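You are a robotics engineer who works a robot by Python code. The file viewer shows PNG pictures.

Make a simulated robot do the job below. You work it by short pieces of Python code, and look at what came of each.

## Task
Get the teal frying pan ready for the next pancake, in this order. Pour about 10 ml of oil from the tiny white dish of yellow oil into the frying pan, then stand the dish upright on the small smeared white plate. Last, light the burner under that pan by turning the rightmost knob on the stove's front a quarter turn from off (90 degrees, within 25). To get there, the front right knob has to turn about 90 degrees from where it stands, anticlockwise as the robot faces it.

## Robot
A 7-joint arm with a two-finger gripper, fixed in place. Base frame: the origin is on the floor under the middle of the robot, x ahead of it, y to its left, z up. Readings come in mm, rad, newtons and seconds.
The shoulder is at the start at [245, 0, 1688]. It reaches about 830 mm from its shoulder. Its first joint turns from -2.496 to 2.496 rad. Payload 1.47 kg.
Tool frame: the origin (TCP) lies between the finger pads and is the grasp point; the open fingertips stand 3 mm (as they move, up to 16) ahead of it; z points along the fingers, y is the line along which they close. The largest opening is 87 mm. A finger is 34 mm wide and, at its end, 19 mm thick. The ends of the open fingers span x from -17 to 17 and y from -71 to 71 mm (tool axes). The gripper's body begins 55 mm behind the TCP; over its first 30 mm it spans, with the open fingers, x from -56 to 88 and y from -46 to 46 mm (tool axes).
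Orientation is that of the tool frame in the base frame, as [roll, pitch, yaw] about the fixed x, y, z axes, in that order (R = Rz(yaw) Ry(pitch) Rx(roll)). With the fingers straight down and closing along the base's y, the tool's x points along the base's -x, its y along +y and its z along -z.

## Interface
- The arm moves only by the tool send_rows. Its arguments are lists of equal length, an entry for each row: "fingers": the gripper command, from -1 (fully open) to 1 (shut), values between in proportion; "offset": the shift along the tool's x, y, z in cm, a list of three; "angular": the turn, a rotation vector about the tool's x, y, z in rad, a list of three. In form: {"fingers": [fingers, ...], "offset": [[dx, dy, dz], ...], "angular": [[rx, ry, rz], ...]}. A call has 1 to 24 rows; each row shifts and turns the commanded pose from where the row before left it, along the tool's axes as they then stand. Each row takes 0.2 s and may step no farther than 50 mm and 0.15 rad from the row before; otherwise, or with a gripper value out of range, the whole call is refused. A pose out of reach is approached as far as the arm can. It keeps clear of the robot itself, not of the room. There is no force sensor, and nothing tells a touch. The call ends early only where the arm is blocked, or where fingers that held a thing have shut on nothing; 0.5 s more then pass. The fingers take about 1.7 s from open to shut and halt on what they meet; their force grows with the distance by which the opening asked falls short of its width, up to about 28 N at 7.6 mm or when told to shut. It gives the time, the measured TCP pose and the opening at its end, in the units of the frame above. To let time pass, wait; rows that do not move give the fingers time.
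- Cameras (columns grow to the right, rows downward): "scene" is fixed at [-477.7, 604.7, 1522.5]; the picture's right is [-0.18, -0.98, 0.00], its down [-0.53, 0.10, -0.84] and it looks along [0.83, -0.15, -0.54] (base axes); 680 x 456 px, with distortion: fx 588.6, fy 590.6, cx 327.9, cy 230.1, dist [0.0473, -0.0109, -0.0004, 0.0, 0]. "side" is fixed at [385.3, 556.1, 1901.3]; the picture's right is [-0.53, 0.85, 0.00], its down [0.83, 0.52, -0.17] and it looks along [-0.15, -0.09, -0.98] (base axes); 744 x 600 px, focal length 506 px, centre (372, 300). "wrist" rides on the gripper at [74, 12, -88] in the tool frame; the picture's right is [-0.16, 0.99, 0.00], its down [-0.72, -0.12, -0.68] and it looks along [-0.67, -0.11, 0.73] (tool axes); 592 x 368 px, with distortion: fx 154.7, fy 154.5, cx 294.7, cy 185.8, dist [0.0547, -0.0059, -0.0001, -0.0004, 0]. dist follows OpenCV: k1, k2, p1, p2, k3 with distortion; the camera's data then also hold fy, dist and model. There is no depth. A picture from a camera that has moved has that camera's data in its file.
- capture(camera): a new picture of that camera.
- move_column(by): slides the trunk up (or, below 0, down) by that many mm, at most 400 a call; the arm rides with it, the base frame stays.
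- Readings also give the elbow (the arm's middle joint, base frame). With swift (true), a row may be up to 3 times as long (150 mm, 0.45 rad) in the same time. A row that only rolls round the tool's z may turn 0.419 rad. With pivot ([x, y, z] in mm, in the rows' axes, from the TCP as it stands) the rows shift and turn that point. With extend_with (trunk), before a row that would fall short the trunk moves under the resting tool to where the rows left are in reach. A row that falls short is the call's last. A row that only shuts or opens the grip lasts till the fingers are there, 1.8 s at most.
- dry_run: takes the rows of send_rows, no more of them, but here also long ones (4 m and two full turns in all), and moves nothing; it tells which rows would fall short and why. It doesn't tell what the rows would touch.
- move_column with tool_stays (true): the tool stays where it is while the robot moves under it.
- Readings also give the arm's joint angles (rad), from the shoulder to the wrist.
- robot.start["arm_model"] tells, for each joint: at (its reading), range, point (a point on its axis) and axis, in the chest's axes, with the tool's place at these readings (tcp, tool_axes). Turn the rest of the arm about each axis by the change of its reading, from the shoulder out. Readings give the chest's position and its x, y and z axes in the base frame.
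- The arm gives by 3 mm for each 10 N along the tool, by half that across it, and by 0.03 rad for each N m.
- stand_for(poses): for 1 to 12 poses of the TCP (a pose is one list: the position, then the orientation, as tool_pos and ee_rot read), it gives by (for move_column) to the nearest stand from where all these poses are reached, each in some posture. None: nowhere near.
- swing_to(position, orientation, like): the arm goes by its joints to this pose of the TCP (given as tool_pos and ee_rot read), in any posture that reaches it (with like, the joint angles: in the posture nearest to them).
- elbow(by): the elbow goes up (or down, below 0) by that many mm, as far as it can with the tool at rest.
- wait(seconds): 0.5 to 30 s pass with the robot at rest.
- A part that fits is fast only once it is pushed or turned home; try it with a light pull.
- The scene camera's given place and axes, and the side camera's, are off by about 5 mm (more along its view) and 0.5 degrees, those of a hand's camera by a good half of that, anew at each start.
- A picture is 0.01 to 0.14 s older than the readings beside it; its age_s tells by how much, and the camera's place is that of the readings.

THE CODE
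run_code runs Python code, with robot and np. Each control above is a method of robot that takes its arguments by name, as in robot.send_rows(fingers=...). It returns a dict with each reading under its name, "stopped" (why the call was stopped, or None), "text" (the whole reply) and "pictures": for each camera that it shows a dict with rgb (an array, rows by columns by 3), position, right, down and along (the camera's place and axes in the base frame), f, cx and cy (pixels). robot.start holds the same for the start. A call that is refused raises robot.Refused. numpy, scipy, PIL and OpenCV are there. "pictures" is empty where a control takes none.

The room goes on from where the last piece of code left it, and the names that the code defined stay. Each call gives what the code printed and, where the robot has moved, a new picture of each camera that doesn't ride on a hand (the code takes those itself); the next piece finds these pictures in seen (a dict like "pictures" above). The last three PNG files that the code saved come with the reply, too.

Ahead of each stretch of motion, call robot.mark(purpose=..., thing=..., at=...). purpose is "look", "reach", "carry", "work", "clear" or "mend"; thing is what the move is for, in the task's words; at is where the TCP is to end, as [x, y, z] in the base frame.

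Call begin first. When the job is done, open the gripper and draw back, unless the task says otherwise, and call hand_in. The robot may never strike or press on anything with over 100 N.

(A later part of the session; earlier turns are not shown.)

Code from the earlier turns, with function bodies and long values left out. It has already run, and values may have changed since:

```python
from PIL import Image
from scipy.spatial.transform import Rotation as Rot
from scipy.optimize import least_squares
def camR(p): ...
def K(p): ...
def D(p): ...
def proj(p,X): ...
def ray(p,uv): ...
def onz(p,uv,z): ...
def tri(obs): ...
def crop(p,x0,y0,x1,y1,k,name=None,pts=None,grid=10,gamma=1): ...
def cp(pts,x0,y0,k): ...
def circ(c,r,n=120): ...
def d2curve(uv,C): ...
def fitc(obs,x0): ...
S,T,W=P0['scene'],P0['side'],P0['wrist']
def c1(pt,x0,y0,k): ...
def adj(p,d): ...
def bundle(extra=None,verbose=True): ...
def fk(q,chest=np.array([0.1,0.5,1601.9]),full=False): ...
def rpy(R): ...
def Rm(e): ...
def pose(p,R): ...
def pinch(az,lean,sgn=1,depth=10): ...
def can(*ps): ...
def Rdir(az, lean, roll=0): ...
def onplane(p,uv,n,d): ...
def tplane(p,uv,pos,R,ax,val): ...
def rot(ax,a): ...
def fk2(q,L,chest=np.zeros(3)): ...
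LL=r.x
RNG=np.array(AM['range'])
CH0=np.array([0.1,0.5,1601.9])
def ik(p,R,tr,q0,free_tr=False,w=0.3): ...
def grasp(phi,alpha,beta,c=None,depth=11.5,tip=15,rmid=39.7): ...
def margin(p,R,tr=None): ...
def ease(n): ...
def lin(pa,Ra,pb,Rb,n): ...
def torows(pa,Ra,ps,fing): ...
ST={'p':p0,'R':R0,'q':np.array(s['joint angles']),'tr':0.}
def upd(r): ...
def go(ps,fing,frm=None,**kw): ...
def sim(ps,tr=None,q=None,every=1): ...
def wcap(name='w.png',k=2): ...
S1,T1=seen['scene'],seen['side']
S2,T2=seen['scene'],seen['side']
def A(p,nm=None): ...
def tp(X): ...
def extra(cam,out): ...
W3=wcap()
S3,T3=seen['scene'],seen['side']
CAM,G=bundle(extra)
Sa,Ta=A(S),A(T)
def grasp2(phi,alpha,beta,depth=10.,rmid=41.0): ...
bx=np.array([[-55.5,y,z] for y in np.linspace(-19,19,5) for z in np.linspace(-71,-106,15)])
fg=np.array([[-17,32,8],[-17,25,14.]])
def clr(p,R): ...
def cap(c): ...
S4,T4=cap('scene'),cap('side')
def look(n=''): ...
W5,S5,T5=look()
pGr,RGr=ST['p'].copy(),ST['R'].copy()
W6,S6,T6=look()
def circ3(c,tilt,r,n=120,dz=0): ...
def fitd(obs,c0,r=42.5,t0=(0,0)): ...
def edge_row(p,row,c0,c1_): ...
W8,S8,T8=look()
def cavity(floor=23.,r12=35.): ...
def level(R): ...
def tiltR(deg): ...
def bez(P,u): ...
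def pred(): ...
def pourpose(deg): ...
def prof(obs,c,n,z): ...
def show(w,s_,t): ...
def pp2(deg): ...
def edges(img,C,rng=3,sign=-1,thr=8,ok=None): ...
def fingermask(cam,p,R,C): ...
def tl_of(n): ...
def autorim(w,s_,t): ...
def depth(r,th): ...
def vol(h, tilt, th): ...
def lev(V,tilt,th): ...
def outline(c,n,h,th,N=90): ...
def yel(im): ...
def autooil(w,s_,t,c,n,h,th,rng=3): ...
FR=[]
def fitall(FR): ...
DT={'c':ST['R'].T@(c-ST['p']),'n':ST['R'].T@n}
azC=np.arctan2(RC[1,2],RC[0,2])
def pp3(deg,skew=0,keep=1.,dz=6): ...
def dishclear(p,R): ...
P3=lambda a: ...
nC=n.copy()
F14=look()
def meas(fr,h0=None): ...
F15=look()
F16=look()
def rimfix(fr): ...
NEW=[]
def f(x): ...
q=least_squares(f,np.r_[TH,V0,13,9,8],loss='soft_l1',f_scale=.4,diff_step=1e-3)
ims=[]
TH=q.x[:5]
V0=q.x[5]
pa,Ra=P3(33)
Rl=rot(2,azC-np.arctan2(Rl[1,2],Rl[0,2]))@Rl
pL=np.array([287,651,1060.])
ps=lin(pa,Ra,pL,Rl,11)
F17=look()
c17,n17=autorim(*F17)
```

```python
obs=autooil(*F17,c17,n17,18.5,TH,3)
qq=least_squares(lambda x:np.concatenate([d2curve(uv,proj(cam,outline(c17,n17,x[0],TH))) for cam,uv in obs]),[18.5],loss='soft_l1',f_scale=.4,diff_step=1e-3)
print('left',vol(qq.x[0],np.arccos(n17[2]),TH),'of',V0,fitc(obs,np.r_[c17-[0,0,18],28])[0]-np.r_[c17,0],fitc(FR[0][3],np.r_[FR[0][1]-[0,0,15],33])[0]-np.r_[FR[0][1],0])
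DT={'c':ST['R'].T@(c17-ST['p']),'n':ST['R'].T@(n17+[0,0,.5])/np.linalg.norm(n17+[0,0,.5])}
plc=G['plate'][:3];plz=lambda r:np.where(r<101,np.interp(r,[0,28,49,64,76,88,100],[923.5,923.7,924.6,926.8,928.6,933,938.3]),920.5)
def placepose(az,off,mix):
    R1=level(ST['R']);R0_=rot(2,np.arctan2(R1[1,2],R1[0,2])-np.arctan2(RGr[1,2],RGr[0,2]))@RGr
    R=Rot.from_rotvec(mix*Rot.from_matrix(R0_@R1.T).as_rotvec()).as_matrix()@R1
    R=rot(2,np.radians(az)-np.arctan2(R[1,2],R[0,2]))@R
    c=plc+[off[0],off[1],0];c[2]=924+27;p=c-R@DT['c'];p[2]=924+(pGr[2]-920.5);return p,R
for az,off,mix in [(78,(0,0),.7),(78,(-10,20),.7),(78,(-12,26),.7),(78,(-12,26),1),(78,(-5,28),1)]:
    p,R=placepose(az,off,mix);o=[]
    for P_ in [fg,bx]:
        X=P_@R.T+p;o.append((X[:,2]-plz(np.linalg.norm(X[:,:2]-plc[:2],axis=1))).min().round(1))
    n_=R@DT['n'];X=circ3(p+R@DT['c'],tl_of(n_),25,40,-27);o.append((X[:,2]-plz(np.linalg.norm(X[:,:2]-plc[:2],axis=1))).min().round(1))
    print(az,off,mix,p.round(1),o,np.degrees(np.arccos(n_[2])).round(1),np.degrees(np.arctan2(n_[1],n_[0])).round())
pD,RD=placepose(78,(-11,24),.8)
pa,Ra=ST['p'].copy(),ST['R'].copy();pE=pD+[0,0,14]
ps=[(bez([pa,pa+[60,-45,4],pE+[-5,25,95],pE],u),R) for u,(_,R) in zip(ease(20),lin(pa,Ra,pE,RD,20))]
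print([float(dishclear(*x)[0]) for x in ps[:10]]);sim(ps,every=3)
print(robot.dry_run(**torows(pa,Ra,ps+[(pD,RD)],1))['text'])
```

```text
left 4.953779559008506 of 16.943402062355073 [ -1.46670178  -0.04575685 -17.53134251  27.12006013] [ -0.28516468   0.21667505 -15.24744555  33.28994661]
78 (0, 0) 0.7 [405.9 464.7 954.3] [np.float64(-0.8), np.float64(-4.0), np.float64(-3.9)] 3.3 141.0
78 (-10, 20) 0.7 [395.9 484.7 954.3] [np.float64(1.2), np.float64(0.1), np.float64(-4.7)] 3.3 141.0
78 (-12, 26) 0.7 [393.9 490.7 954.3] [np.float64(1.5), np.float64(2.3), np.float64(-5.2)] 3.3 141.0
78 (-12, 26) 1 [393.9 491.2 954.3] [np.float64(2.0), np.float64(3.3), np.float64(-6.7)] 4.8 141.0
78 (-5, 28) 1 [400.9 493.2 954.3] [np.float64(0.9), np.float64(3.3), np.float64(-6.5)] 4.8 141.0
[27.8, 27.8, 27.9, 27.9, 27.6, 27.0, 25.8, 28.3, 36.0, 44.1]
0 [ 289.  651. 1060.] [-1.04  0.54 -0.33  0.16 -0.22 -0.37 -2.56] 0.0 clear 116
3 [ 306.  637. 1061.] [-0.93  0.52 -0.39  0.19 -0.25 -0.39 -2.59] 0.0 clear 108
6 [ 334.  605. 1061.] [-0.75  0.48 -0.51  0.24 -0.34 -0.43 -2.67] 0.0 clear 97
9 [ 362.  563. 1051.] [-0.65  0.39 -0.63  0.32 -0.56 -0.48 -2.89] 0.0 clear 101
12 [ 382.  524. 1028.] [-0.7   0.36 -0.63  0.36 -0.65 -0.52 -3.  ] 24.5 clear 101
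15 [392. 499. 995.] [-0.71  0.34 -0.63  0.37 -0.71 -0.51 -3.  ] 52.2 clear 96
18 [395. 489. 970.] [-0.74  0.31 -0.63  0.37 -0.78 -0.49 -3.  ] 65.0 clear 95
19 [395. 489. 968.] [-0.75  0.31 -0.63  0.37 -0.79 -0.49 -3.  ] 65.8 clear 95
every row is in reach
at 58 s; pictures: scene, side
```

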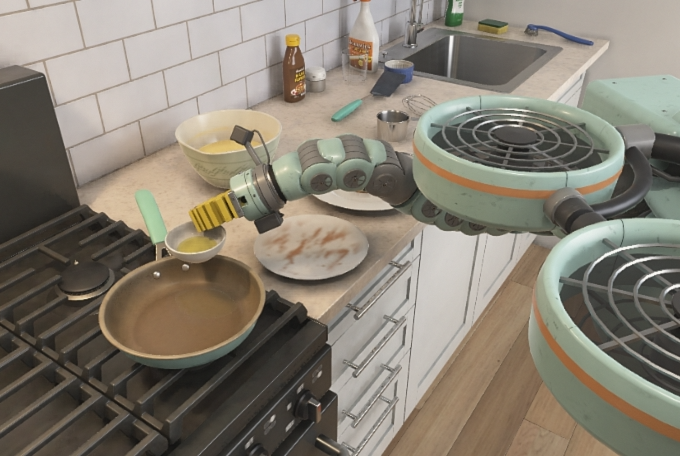

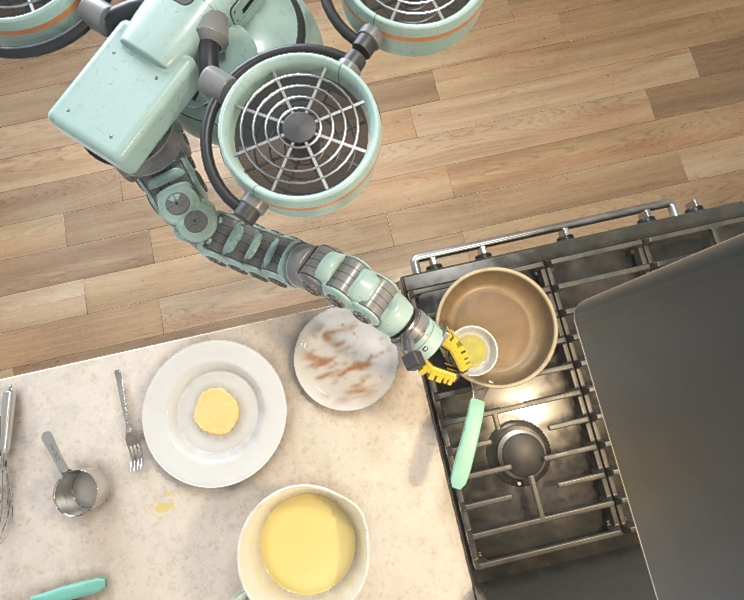

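```python
for az in [72,66,60]:
    a=np.radians(az+35);pD,RD=placepose(az,(25*np.cos(a),25*np.sin(a)),.4);pD[2]=956;o=[]
    for P_ in [fg,bx]:
        X=P_@RD.T+pD;o.append((X[:,2]-plz(np.linalg.norm(X[:,:2]-plc[:2],axis=1))).min().round(1))
    n_=RD@DT['n'];X=circ3(pD+RD@DT['c'],tl_of(n_),25,40,-27);g=X[:,2]-plz(np.linalg.norm(X[:,:2]-plc[:2],axis=1));print('==',az,pD,o,g.min(),g.max())
    pE=pD+[0,0,12]
    ps=[(bez([pa,pa+[75,-35,2],pE+[8,50,50],pE],u),R) for u,(_,R) in zip(ease(20),lin(pa,Ra,pE,RD,20))]
    print([float(dishclear(*x)[0]) for x in ps[:10]]);sim(ps,every=3)
    print(robot.dry_run(**torows(pa,Ra,ps+[(pD,RD)],1))['text'])
print('nub',tri([(Sa,(418,125)),(Ta,(250,208))]),'hub',tri([(A(cap('scene')),(513,134)),(Ta,(299,128))]))
```

```text
== 72 [396.83250228 483.84583089 956.        ] [np.float64(2.4), np.float64(1.9)] -1.4877914197593327 1.1734222648829018
[27.7, 27.6, 27.1, 26.1, 24.4, 21.6, 18.2, 22.1, 28.7, 37.9]
0 [ 289.  652. 1060.] [-1.04  0.54 -0.33  0.16 -0.22 -0.37 -2.56] 0.0 clear 116
3 [ 310.  640. 1060.] [-0.95  0.52 -0.38  0.18 -0.24 -0.39 -2.58] 0.0 clear 107
6 [ 343.  613. 1052.] [-0.78  0.47 -0.48  0.23 -0.35 -0.42 -2.64] 0.0 clear 93
9 [ 373.  574. 1034.] [-0.63  0.39 -0.62  0.29 -0.6  -0.44 -2.82] 0.0 clear 92
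12 [ 392.  532. 1008.] [-0.76  0.32 -0.63  0.37 -0.77 -0.47 -3.  ] 16.0 clear 99
15 [398. 500. 983.] [-0.85  0.3  -0.63  0.4  -0.9  -0.47 -3.  ] 41.3 clear 109
18 [397. 485. 969.] [-0.92  0.27 -0.63  0.42 -1.   -0.45 -3.  ] 52.2 clear 116
19 [397. 484. 968.] [-0.93  0.27 -0.63  0.42 -1.01 -0.45 -3.  ] 52.9 clear 116
every row is in reach
== 66 [397.19331708 480.42400028 956.        ] [np.float64(2.4), np.float64(1.9)] -1.4888826159539121 1.1746730566341057
[27.7, 27.6, 27.1, 26.1, 24.4, 21.6, 18.3, 22.2, 29.0, 38.5]
0 [ 289.  652. 1060.] [-1.04  0.54 -0.33  0.16 -0.22 -0.37 -2.56] 0.0 clear 116
3 [ 310.  640. 1060.] [-0.95  0.52 -0.38  0.18 -0.26 -0.39 -2.57] 0.0 clear 108
6 [ 343.  612. 1052.] [-0.8   0.47 -0.48  0.23 -0.4  -0.42 -2.62] 0.0 clear 94
9 [ 373.  572. 1034.] [-0.67  0.38 -0.63  0.29 -0.68 -0.45 -2.78] 0.0 clear 96
12 [ 392.  529. 1008.] [-0.84  0.31 -0.63  0.39 -0.9  -0.47 -3.  ] 8.8 clear 110
15 [398. 497. 983.] [-0.96  0.28 -0.63  0.43 -1.05 -0.45 -3.  ] 29.4 clear 123
18 [397. 482. 969.] [-1.04  0.25 -0.63  0.45 -1.15 -0.43 -3.  ] 36.6 clear 111
19 [397. 480. 968.] [-1.05  0.25 -0.63  0.45 -1.15 -0.43 -3.  ] 37.0 clear 110
every row is in reach
== 60 [397.19447661 476.9831994  956.        ] [np.float64(2.4), np.float64(1.9)] -1.4863119146673398 1.1737057587613435
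[27.7, 27.6, 27.1, 26.2, 24.4, 21.6, 18.3, 22.4, 29.4, 39.0]
0 [ 289.  652. 1060.] [-1.04  0.54 -0.33  0.16 -0.22 -0.37 -2.56] 0.0 clear 116
3 [ 310.  640. 1060.] [-0.96  0.52 -0.38  0.18 -0.28 -0.39 -2.56] 0.0 clear 108
6 [ 343.  612. 1052.] [-0.81  0.47 -0.48  0.23 -0.44 -0.42 -2.59] 0.0 clear 95
9 [ 373.  570. 1034.] [-0.71  0.38 -0.62  0.3  -0.76 -0.45 -2.73] 0.0 clear 99
12 [ 392.  527. 1008.] [-0.92  0.3  -0.63  0.41 -1.01 -0.46 -3.  ] 0.1 clear 122
15 [398. 494. 983.] [-1.05  0.26 -0.63  0.45 -1.17 -0.44 -3.  ] 15.3 clear 121
18 [397. 478. 969.] [-1.35  0.24 -0.3   0.55 -0.81 -0.53 -3.  ] 0.0 clear 104
19 [397. 477. 968.] [-1.36  0.24 -0.3   0.55 -0.82 -0.53 -3.  ] 0.0 clear 103
every row is in reach
nub (array([ 270.94570953,  302.78539164, 1199.07492369]), [array([24.2, -9.9]), array([18.7, 17.7])]) hub (array([ 131.01344733,  267.62323447, 1228.83099019]), [array([ 0.1, -0.1]), array([0.1, 0.1])])
at 58 s; pictures: scene, side
```

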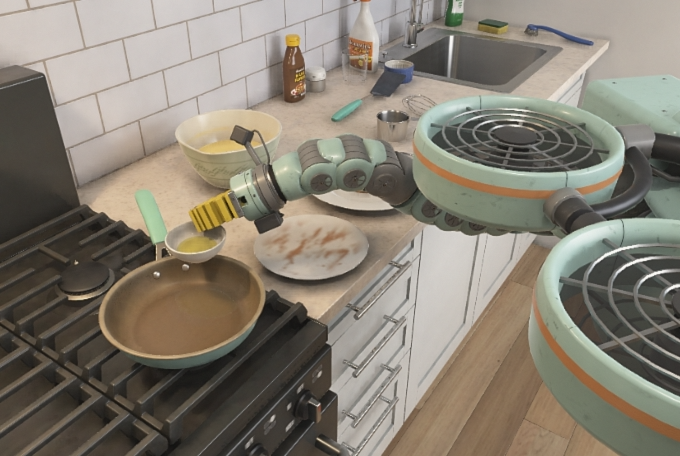

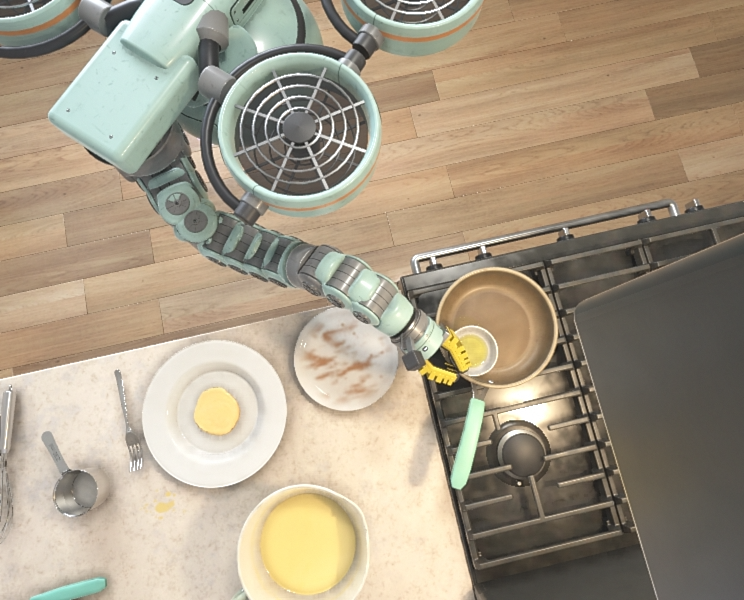

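```python
az=63;a=np.radians(az+35);pD,RD=placepose(az,(26*np.cos(a),26*np.sin(a)),.4);pD[2]=956;pE=pD+[0,0,13]
ps=[(bez([pa,pa+[75,-35,4],pE+[8,45,65],pE],u),R) for u,(_,R) in zip(ease(22),lin(pa,Ra,pE,RD,22))]
robot.mark(purpose='carry',thing='tiny white dish, onto the small smeared white plate',at=[float(v) for v in pD])
r=go(ps,1)
F18=look();c18,n18=pred()
print(c18,[round(float(edge_row(F18[0],r_,c,c+16)),2) for r_,c in [(178,224),(188,219),(207,217)]])
X=circ3(c18,n18,42.5,40)
crop(F18[0],0,0,592,368,2,'a.png',grid=50)
crop(F18[1],240,170,400,290,8,'b.png',pts=[proj(Sa,X)])
crop(F18[2],275,290,405,420,8,'c.png',pts=[proj(Ta,X)])
```

```text
None t 62.7 [397.4, 478.7, 967.7] [-2.465, -1.022, 0.347] w 0.1 [-1.37, 0.23, -0.134, 0.56, -0.487, -0.576, -2.878] elbow [263.6, 241.8, 914.9] tr -527.3
err [ 0.3 -1.  -1.3] [ 0.09 -0.09  0.16]
[360.98538816 503.34962812 962.58148193] [224.9, 220.83, 218.41]
at 64 s; pictures: scene, side, a.png, b.png, c.png
```

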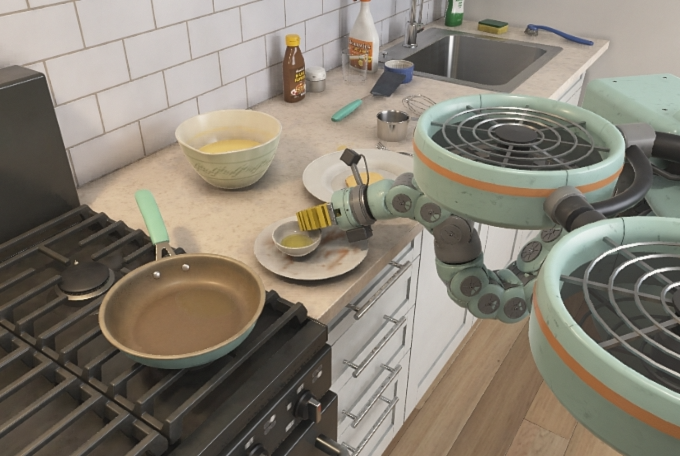

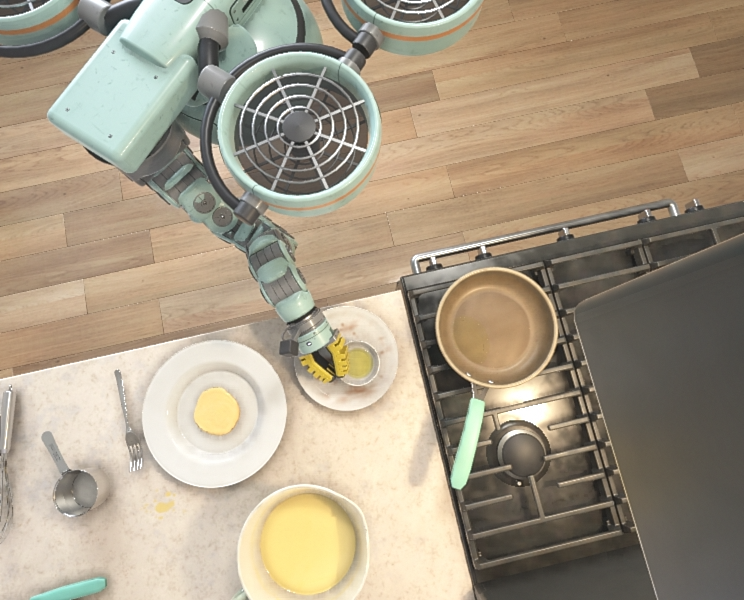

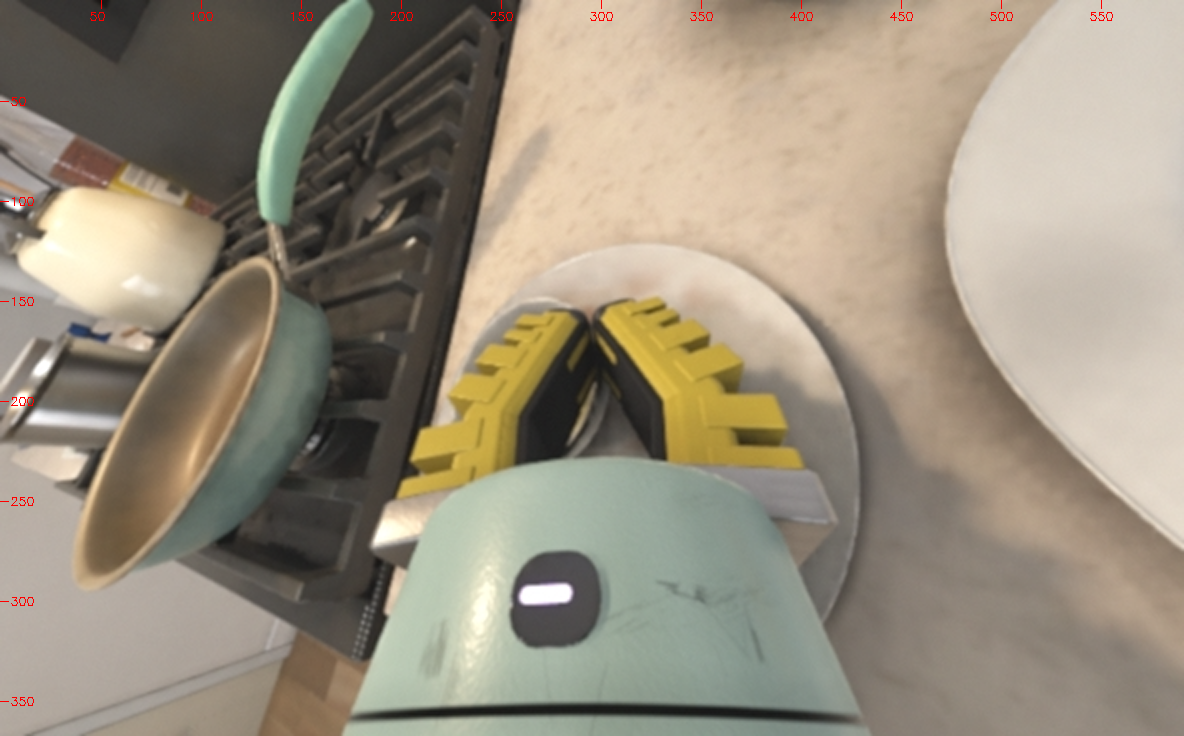

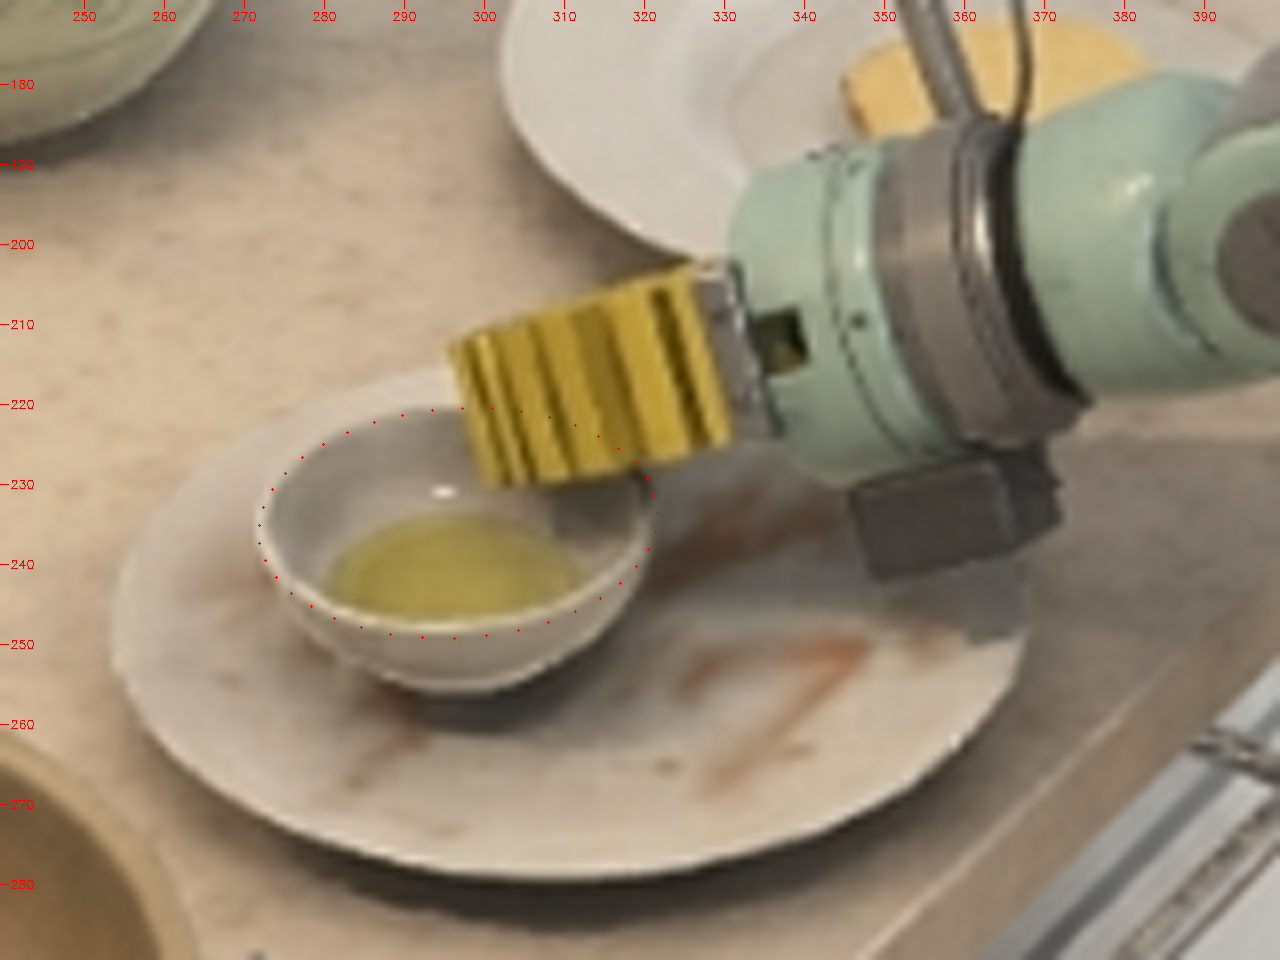

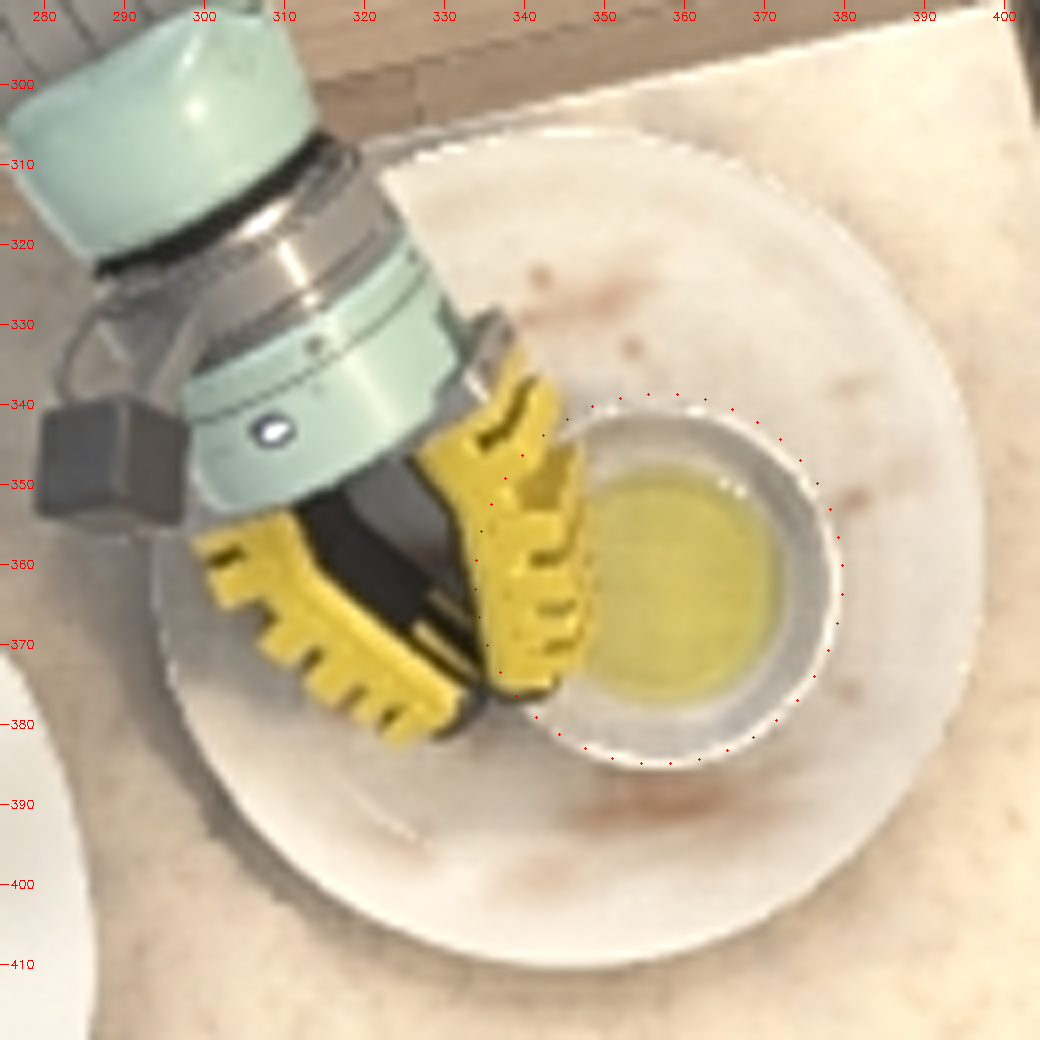

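```python
pa,Ra=ST['p'].copy(),ST['R'].copy()
ps=lin(pa,Ra,pa+[0,0,-12],Ra,6)
r=go(ps+[ps[-1]],1)
robot.mark(purpose='clear',thing='tiny white dish on the plate',at=[float(v) for v in ps[-1][0]+[-15,-30,50]])
r=go([(ST['p'],ST['R'])]*2,[.7,.58])
F19=look()
crop(F19[0],165,100,445,290,4,'a.png',grid=50)
crop(F19[1],240,170,400,290,8,'b.png')
crop(F19[2],275,290,405,420,8,'c.png')
```

```text
None t 65.3 [398.3, 478.4, 957.3] [-2.461, -1.021, 0.346] w 0.1 [-1.377, 0.215, -0.091, 0.564, -0.412, -0.572, -2.817] elbow [268.0, 238.2, 901.9] tr -524.9
err [ 0.9 -0.3  1.6] [0.09 0.09 0.14]
None t 66.8 [397.6, 477.7, 956.0] [-2.462, -1.02, 0.346] w 19.4 [-1.377, 0.213, -0.091, 0.564, -0.412, -0.572, -2.817] elbow [267.3, 234.8, 899.8] tr -525.0
err [-0.7 -0.7 -1.3] [-0.05  0.04 -0.05]
at 67 s; pictures: scene, side, a.png, b.png, c.png
```

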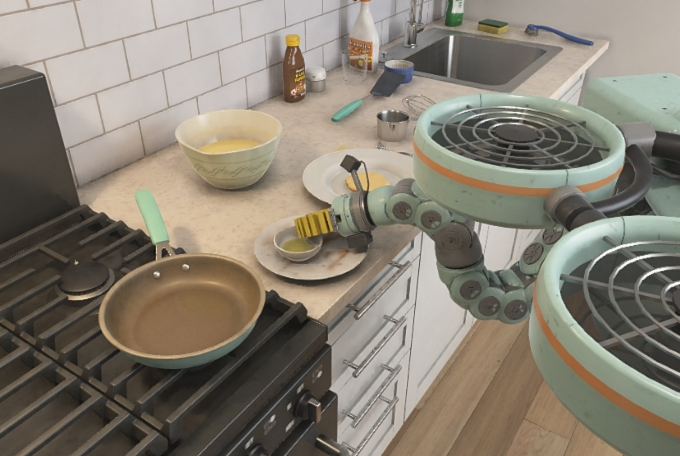

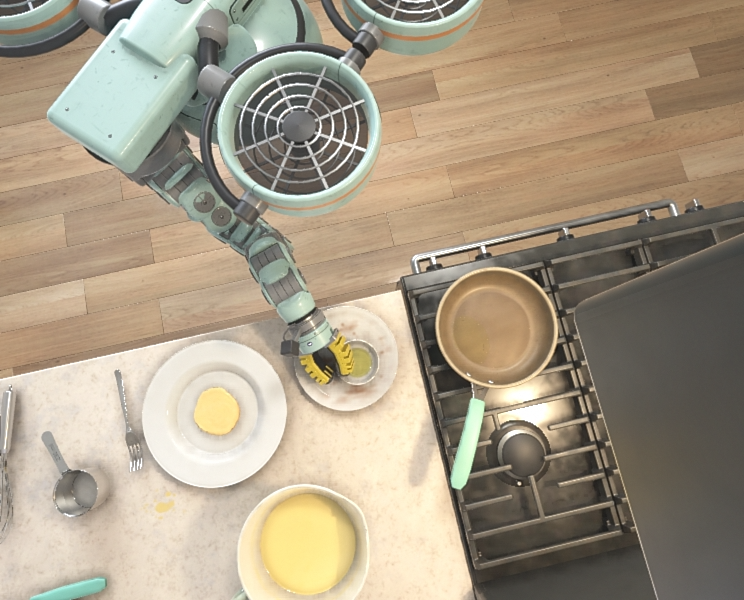

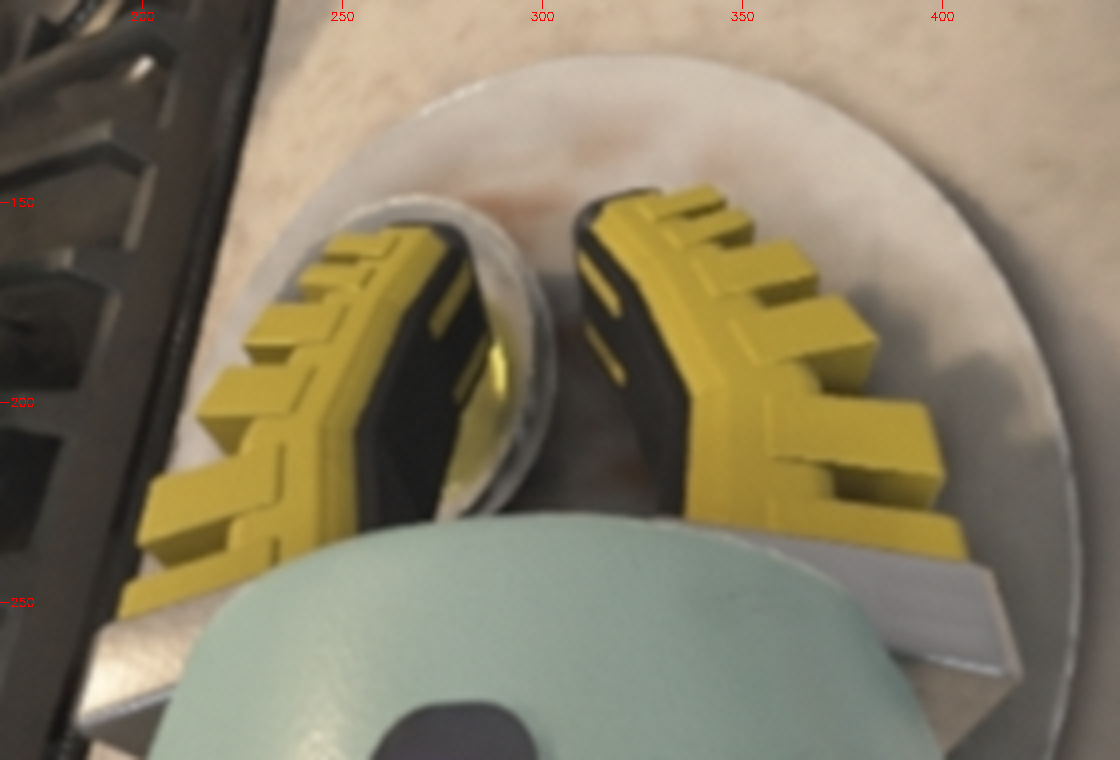

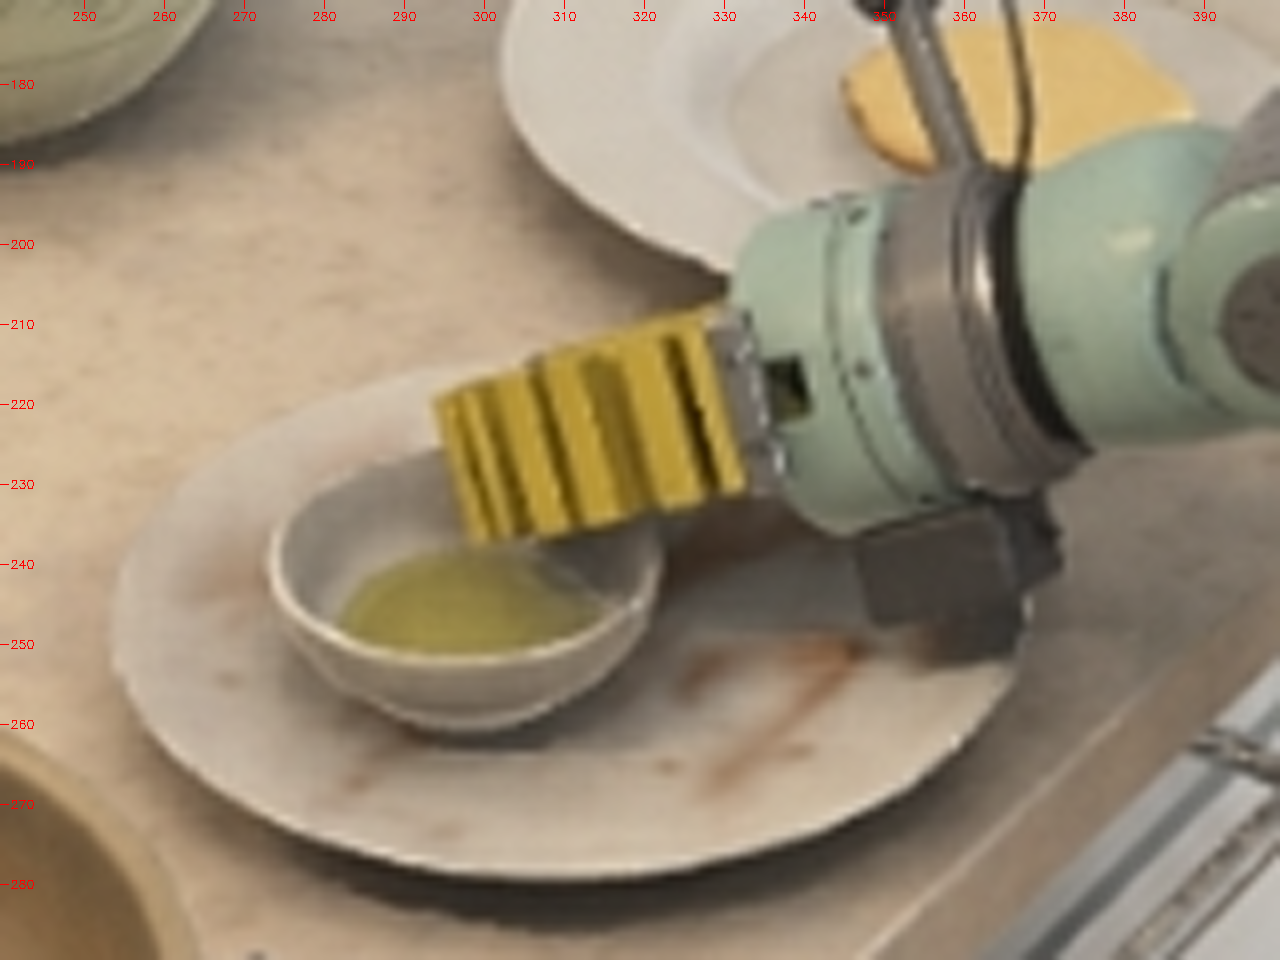

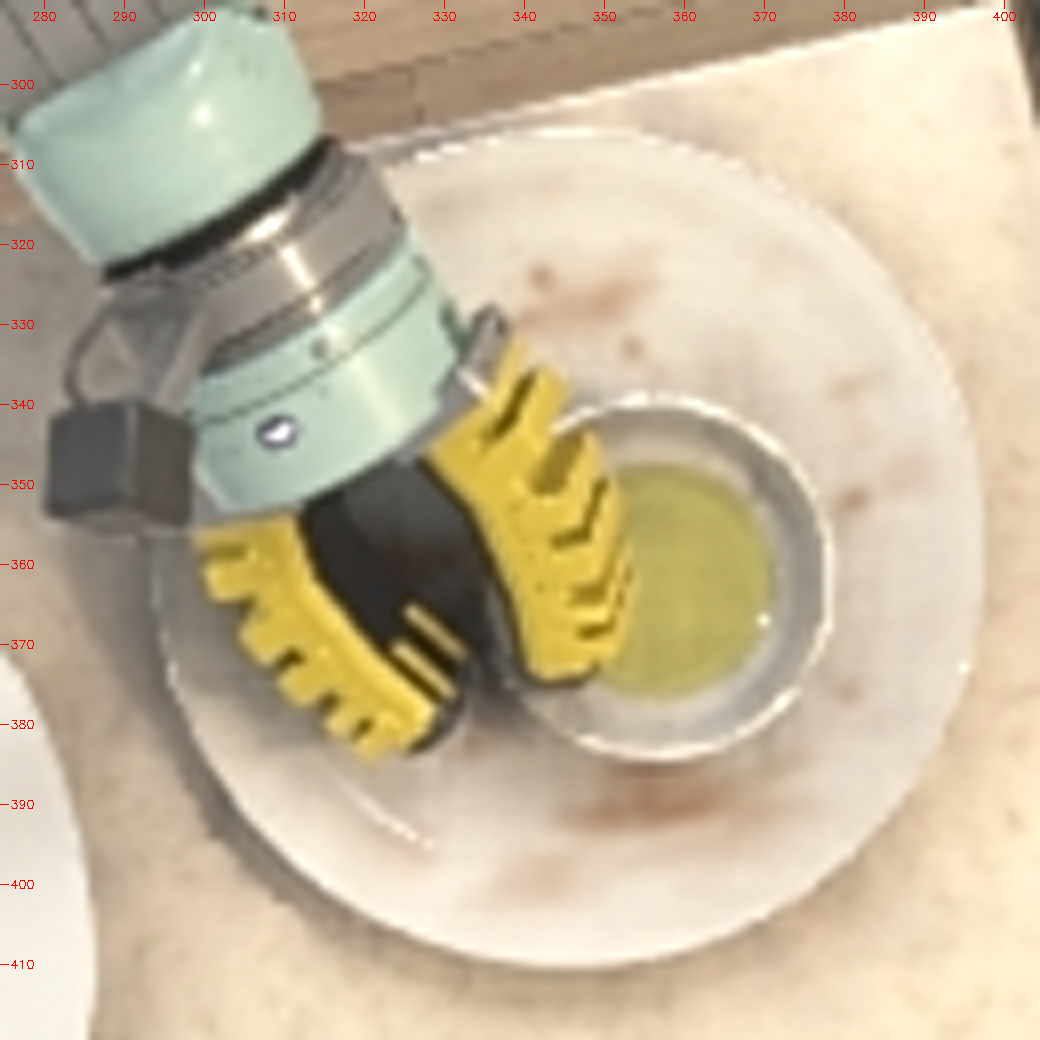

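```python
aK=G['edge'][0];nK=np.array([np.cos(aK),np.sin(aK),0]);tK=np.array([-nK[1],nK[0],0]);BK=np.c_[nK,tK,[0,0,1]]
def st(X): return (np.array(X)@BK).round(1)
Sm=dict(S);Tm=dict(T)
Sm['rgb']=np.mean([x['rgb'] for x in [S,S1,S2,S3,S4,S5,S6,S8]],0).astype(np.uint8);Tm['rgb']=np.mean([x['rgb'] for x in [T,T1,T2,T3,T4,T5,T6,T8]],0).astype(np.uint8)
crop(Sm,280,378,360,456,14,'a.png',gamma=.6);crop(Tm,400,235,500,290,14,'b.png',gamma=.8)
for nm,a,b in [('fin top front',c1((712,680),230,320,8),c1((1036,88),285,245,7)),('fin top back',c1((642,636),230,320,8),c1((1045,134),285,245,7)),('corner',c1((775,55),230,320,8),c1((808,228),285,245,7)),('handle post',c1((712,930),230,320,8),c1((920,198),285,245,7))]:
    X,e=tri([(Sa,a),(Ta,b)]);print(nm,X.round(1),st(X),e)
```

```text
fin top front [ 84.8 513.6 857.3] [423.5 302.7 857.3] [array([-0.3,  0. ]), array([-0.2, -0.1])]
fin top back [ 95.9 523.8 858.1] [438.6 302.  858.1] [array([ 0., -0.]), array([0., 0.])]
corner [173.  484.5 920. ] [465.2 219.7 920. ] [array([ 1. , -0.1]), array([0.6, 0.4])]
handle post [109.2 503.1 757.9] [433.3 278.  757.9] [array([ 4.2, -0.6]), array([2.2, 1.6])]
at 67 s; pictures: a.png, b.png
```

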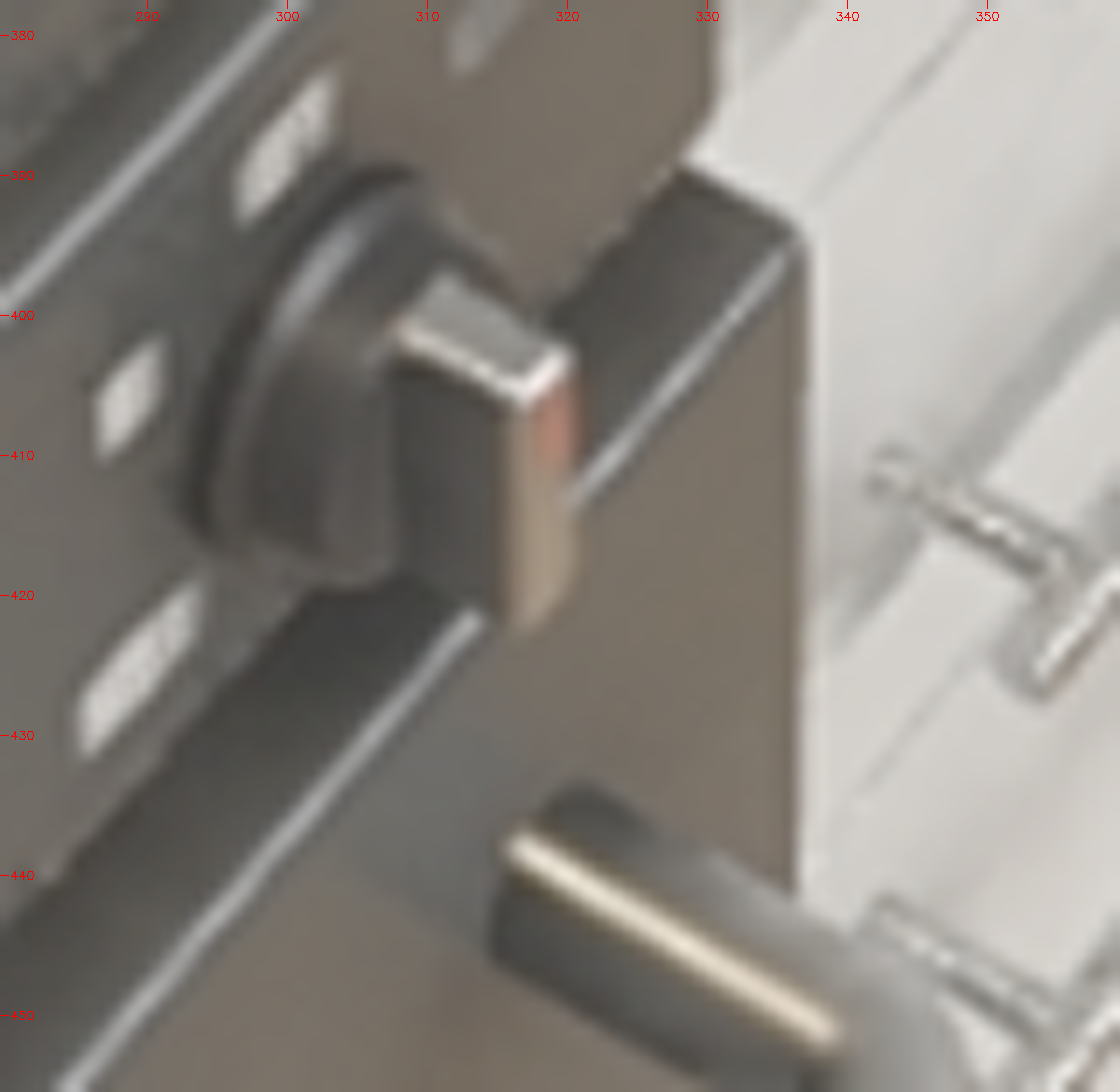

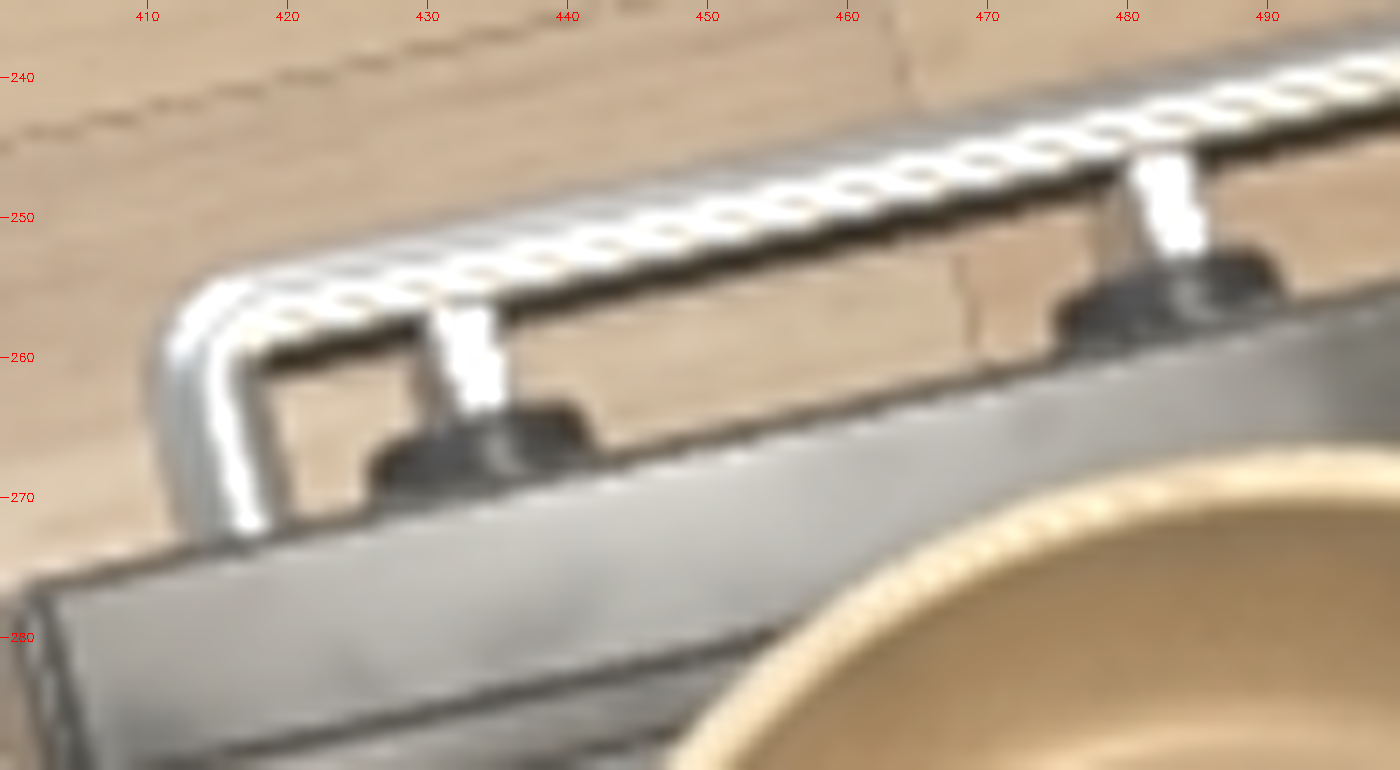

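```python
print('fin front corners',st(onplane(Sa,cp([(512,408),(575,350),(512,636),(577,590)],280,378,14),nK,423.3)))
print('fin back corners',st(onplane(Sa,cp([(397,335),(445,272),(402,572)],280,378,14),nK,438.8)))
print('panel/door right edge',st(onplane(Sa,np.r_[cp([(683,162),(808,240)],280,378,14),cp([(812,212),(808,520)],230,320,8)],tK,220.5)))
for nn in [438,441,444]: print('post root',st(onplane(Sa,cp([(550,875),(580,785),(500,962)],280,378,14),nK,nn)))
for z in [780,785,790]: print('bar',st(onz(Ta,cp([(700,160),(725,262),(150,440),(278,430)],400,235,14),z)))
print('body',st(onz(Ta,cp([(368,475),(592,425)],400,235,14),841)))
print('closed L',tplane(A(W5),cp([(420,412),(370,472),(258,572),(147,700),(2,935),(40,845),(215,615)],205,110,8),W5['tp'],W5['tR'],0,16))
print('21mm',tplane(A(W3),np.array([(198,234),(212,204),(194,248),(402,219),(398,202),(385,185),(407,239)]),W3['tp'],W3['tR'],0,16))
```

```text
fin front corners [[423.3 308.  858.3]
 [423.3 297.1 856.2]
 [423.3 308.5 824.5]
 [423.3 297.  819.8]]
fin back corners [[438.8 306.4 857.1]
 [438.8 298.1 858.5]
 [438.8 306.5 821.4]]
panel/door right edge [[462.5 220.5 788.1]
 [445.2 220.5 786.4]
 [457.8 220.5 884.7]
 [458.3 220.5 801.2]]
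post root [[438.  281.8 747.1]
 [438.  276.  756.1]
 [438.  291.4 742.8]]
post root [[441.  277.7 740.4]
 [441.  271.8 749.4]
 [441.  287.3 736. ]]
post root [[444.  273.5 733.7]
 [444.  267.6 742.8]
 [444.  283.2 729.2]]
bar [[388.7 361.  780. ]
 [406.3 360.7 780. ]
 [414.6 261.9 780. ]
 [417.6 282.7 780. ]]
bar [[389.9 360.  785. ]
 [407.5 359.7 785. ]
 [415.7 261.3 785. ]
 [418.7 281.9 785. ]]
bar [[391.2 358.9 790. ]
 [408.7 358.6 790. ]
 [416.8 260.6 790. ]
 [419.8 281.2 790. ]]
body [[441.3 285.6 841. ]
 [441.3 321.2 841. ]]
closed L [[ 16.  -27.7   1.4]
 [ 16.  -30.6  -6.9]
 [ 16.  -37.1 -18.6]
 [ 16.  -41.4 -31.5]
 [ 16.  -43.6 -50.1]
 [ 16.  -44.1 -43.6]
 [ 16.  -39.1 -23.1]]
21mm [[ 16.  -44.6 -52.8]
 [ 16.  -45.6 -35.5]
 [ 16.  -43.1 -59.2]
 [ 16.   39.7 -53.7]
 [ 16.   42.  -45.5]
 [ 16.   41.2 -35. ]
 [ 16.   37.5 -61.6]]
at 67 s; pictures: none, as the robot has not moved
```

```python
def ik(p,R,tr,q0,free_tr=False,w=0.3):
    lo,hi=RNG[:,0]+.01,RNG[:,1]-.01
    def f(x):
        pp,RR,_,_=fk2(x,LL,CH0+[0,0,tr])
        return np.r_[pp-p,300*Rot.from_matrix(RR@R.T).as_rotvec(),w*(x-q0)*[1,3,2,4,1,3,1],2000*(np.minimum(x-lo,0)+np.maximum(x-hi,0)),.1*((x-(lo+hi)/2)/((hi-lo)/2))**3]
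    r=least_squares(f,q0,method='lm');return r.x,np.linalg.norm(r.fun[:6])
def kp(n_,t=302.8,z=840.): return BK@np.array([n_,t,z])
def kR(turn,lean=90): return Rdir(aK,np.radians(lean),np.pi-np.radians(turn))
for tr in [-525,-560,-600,-640,-680,-730]:
  for lean in [90,80]:
    o=[]
    q=np.array([-2.2,.5,-.05,0,-1.5,-.52,-1.5])
    for n_,tn in [(380,0),(430,0),(430,45),(430,92),(380,92)]:
        q,e=ik(kp(n_),kR(tn,lean),tr,q);o.append(round(float(e),1))
        if (n_,tn)==(430,0): q1=q
    print(tr,lean,q1.round(2),q.round(2),o,round(margin(kp(430),kR(0,lean),tr)[0]))
print(can((kp(380),kR(0)),(kp(430),kR(0)),(kp(430),kR(90))),can((kp(380),kR(0,80)),(kp(430),kR(0,80)),(kp(430),kR(90,80))))
```

```text
-525 90 [-2.26  0.42 -0.05 -0.03 -1.6  -0.52 -1.14] [-2.37  0.42 -0.05 -0.03 -1.55 -0.56 -2.75] [8.2, 9.5, 9.5, 9.5, 8.2] -13
-525 80 [-2.17  0.42 -0.1   0.01 -1.46 -0.52 -1.32] [-2.22  0.48 -0.14 -0.08 -1.38 -0.55 -2.71] [0.0, 0.0, 0.0, 0.0, 0.0] 2
-560 90 [-2.21  0.42 -0.08  0.   -1.62 -0.53 -1.29] [-2.27  0.48 -0.12 -0.09 -1.53 -0.57 -2.7 ] [0.0, 0.0, 0.0, 0.0, 0.0] 2
-560 80 [-2.09  0.39 -0.16  0.09 -1.52 -0.53 -1.55] [-1.94  0.44 -0.33  0.01 -1.51 -0.6  -2.96] [0.0, 0.0, 0.0, 0.0, 0.0] 14
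-600 90 [-2.15  0.39 -0.13  0.09 -1.67 -0.53 -1.56] [-1.94  0.44 -0.34  0.01 -1.69 -0.61 -2.99] [0.0, 0.0, 0.0, 0.0, 0.0] 16
-600 80 [-2.07  0.39 -0.18  0.13 -1.54 -0.54 -1.72] [-1.8   0.5  -0.43 -0.02 -1.41 -0.62 -2.96] [0.0, 0.0, 0.0, 0.0, 0.0] 24
-640 90 [-2.13  0.39 -0.14  0.13 -1.68 -0.53 -1.72] [-1.8   0.5  -0.44 -0.03 -1.57 -0.63 -2.99] [0.0, 0.0, 0.0, 0.0, 0.0] 25
-640 80 [-2.06  0.41 -0.2   0.15 -1.55 -0.55 -1.85] [-1.75  0.56 -0.48 -0.05 -1.25 -0.62 -2.97] [0.0, 0.0, 0.0, 0.0, 0.0] 30
-680 90 [-2.12  0.41 -0.15  0.15 -1.69 -0.53 -1.85] [-1.76  0.57 -0.48 -0.06 -1.4  -0.64 -2.99] [0.0, 0.0, 0.0, 0.0, 0.0] 31
-680 80 [-2.06  0.43 -0.2   0.16 -1.54 -0.56 -1.95] [-1.75  0.62 -0.49 -0.08 -1.1  -0.62 -2.99] [0.0, 0.0, 0.0, 0.0, 0.0] 33
-730 90 [-2.11  0.44 -0.16  0.16 -1.67 -0.54 -1.97] [-1.81  0.64 -0.46 -0.1  -1.26 -0.62 -2.99] [0.0, 0.0, 0.0, 6.2, 6.8] 34
-730 80 [-2.07  0.47 -0.19  0.16 -1.51 -0.57 -2.04] [-1.92  0.64 -0.37 -0.09 -1.17 -0.61 -2.99] [0.0, 0.0, 0.0, 28.7, 27.5] 32
code8:5: UserWarning: Gimbal lock detected. Setting third angle to zero since it is not possible to uniquely determine all angles.
  return robot.stand_for(poses=[pose(p,R) for p,R in ps])['by']
None None
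at 67 s; pictures: scene, side
```

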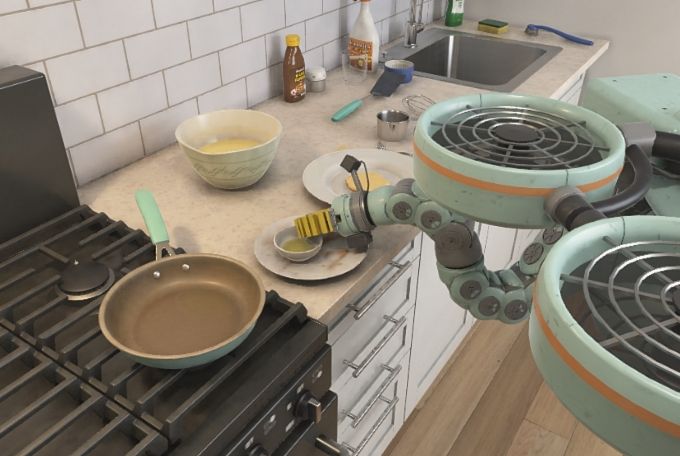

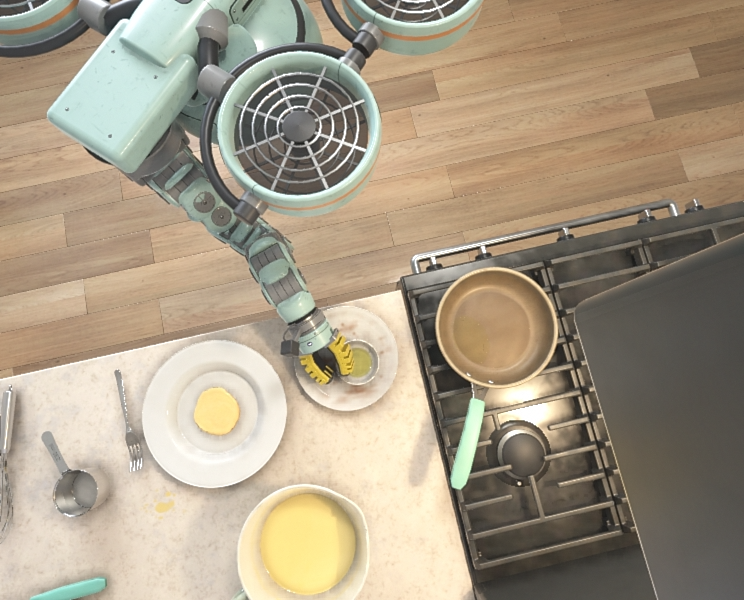

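```python
import warnings;warnings.simplefilter('ignore')
for az in [45,55,65,75,85,100]:
    print(az,[(lean,[can((kp(430),Rdir(np.radians(az),np.radians(lean),ro))) for ro in [np.pi,np.pi/2,0]]) for lean in [89,75,60,45]])
```

```text
45 [(89, [-200.0, -200.0, -200.0]), (75, [-100.0, -100.0, -100.0]), (60, [-100.0, -100.0, -100.0]), (45, [-100.0, -100.0, -100.0])]
55 [(89, [-100.0, -100.0, -100.0]), (75, [-100.0, -100.0, -100.0]), (60, [0.0, 0.0, 0.0]), (45, [0.0, 0.0, 0.0])]
65 [(89, [-100.0, -100.0, -100.0]), (75, [0.0, 0.0, 0.0]), (60, [0.0, 0.0, 0.0]), (45, [0.0, 0.0, 0.0])]
75 [(89, [0.0, 0.0, 0.0]), (75, [0.0, 0.0, 0.0]), (60, [0.0, 0.0, 0.0]), (45, [0.0, 0.0, 0.0])]
85 [(89, [0.0, 0.0, 0.0]), (75, [0.0, 0.0, 0.0]), (60, [0.0, 0.0, 0.0]), (45, [0.0, 0.0, 0.0])]
100 [(89, [0.0, 0.0, 0.0]), (75, [0.0, 0.0, 0.0]), (60, [0.0, 0.0, 0.0]), (45, [0.0, 0.0, 0.0])]
at 67 s; pictures: scene, side
```

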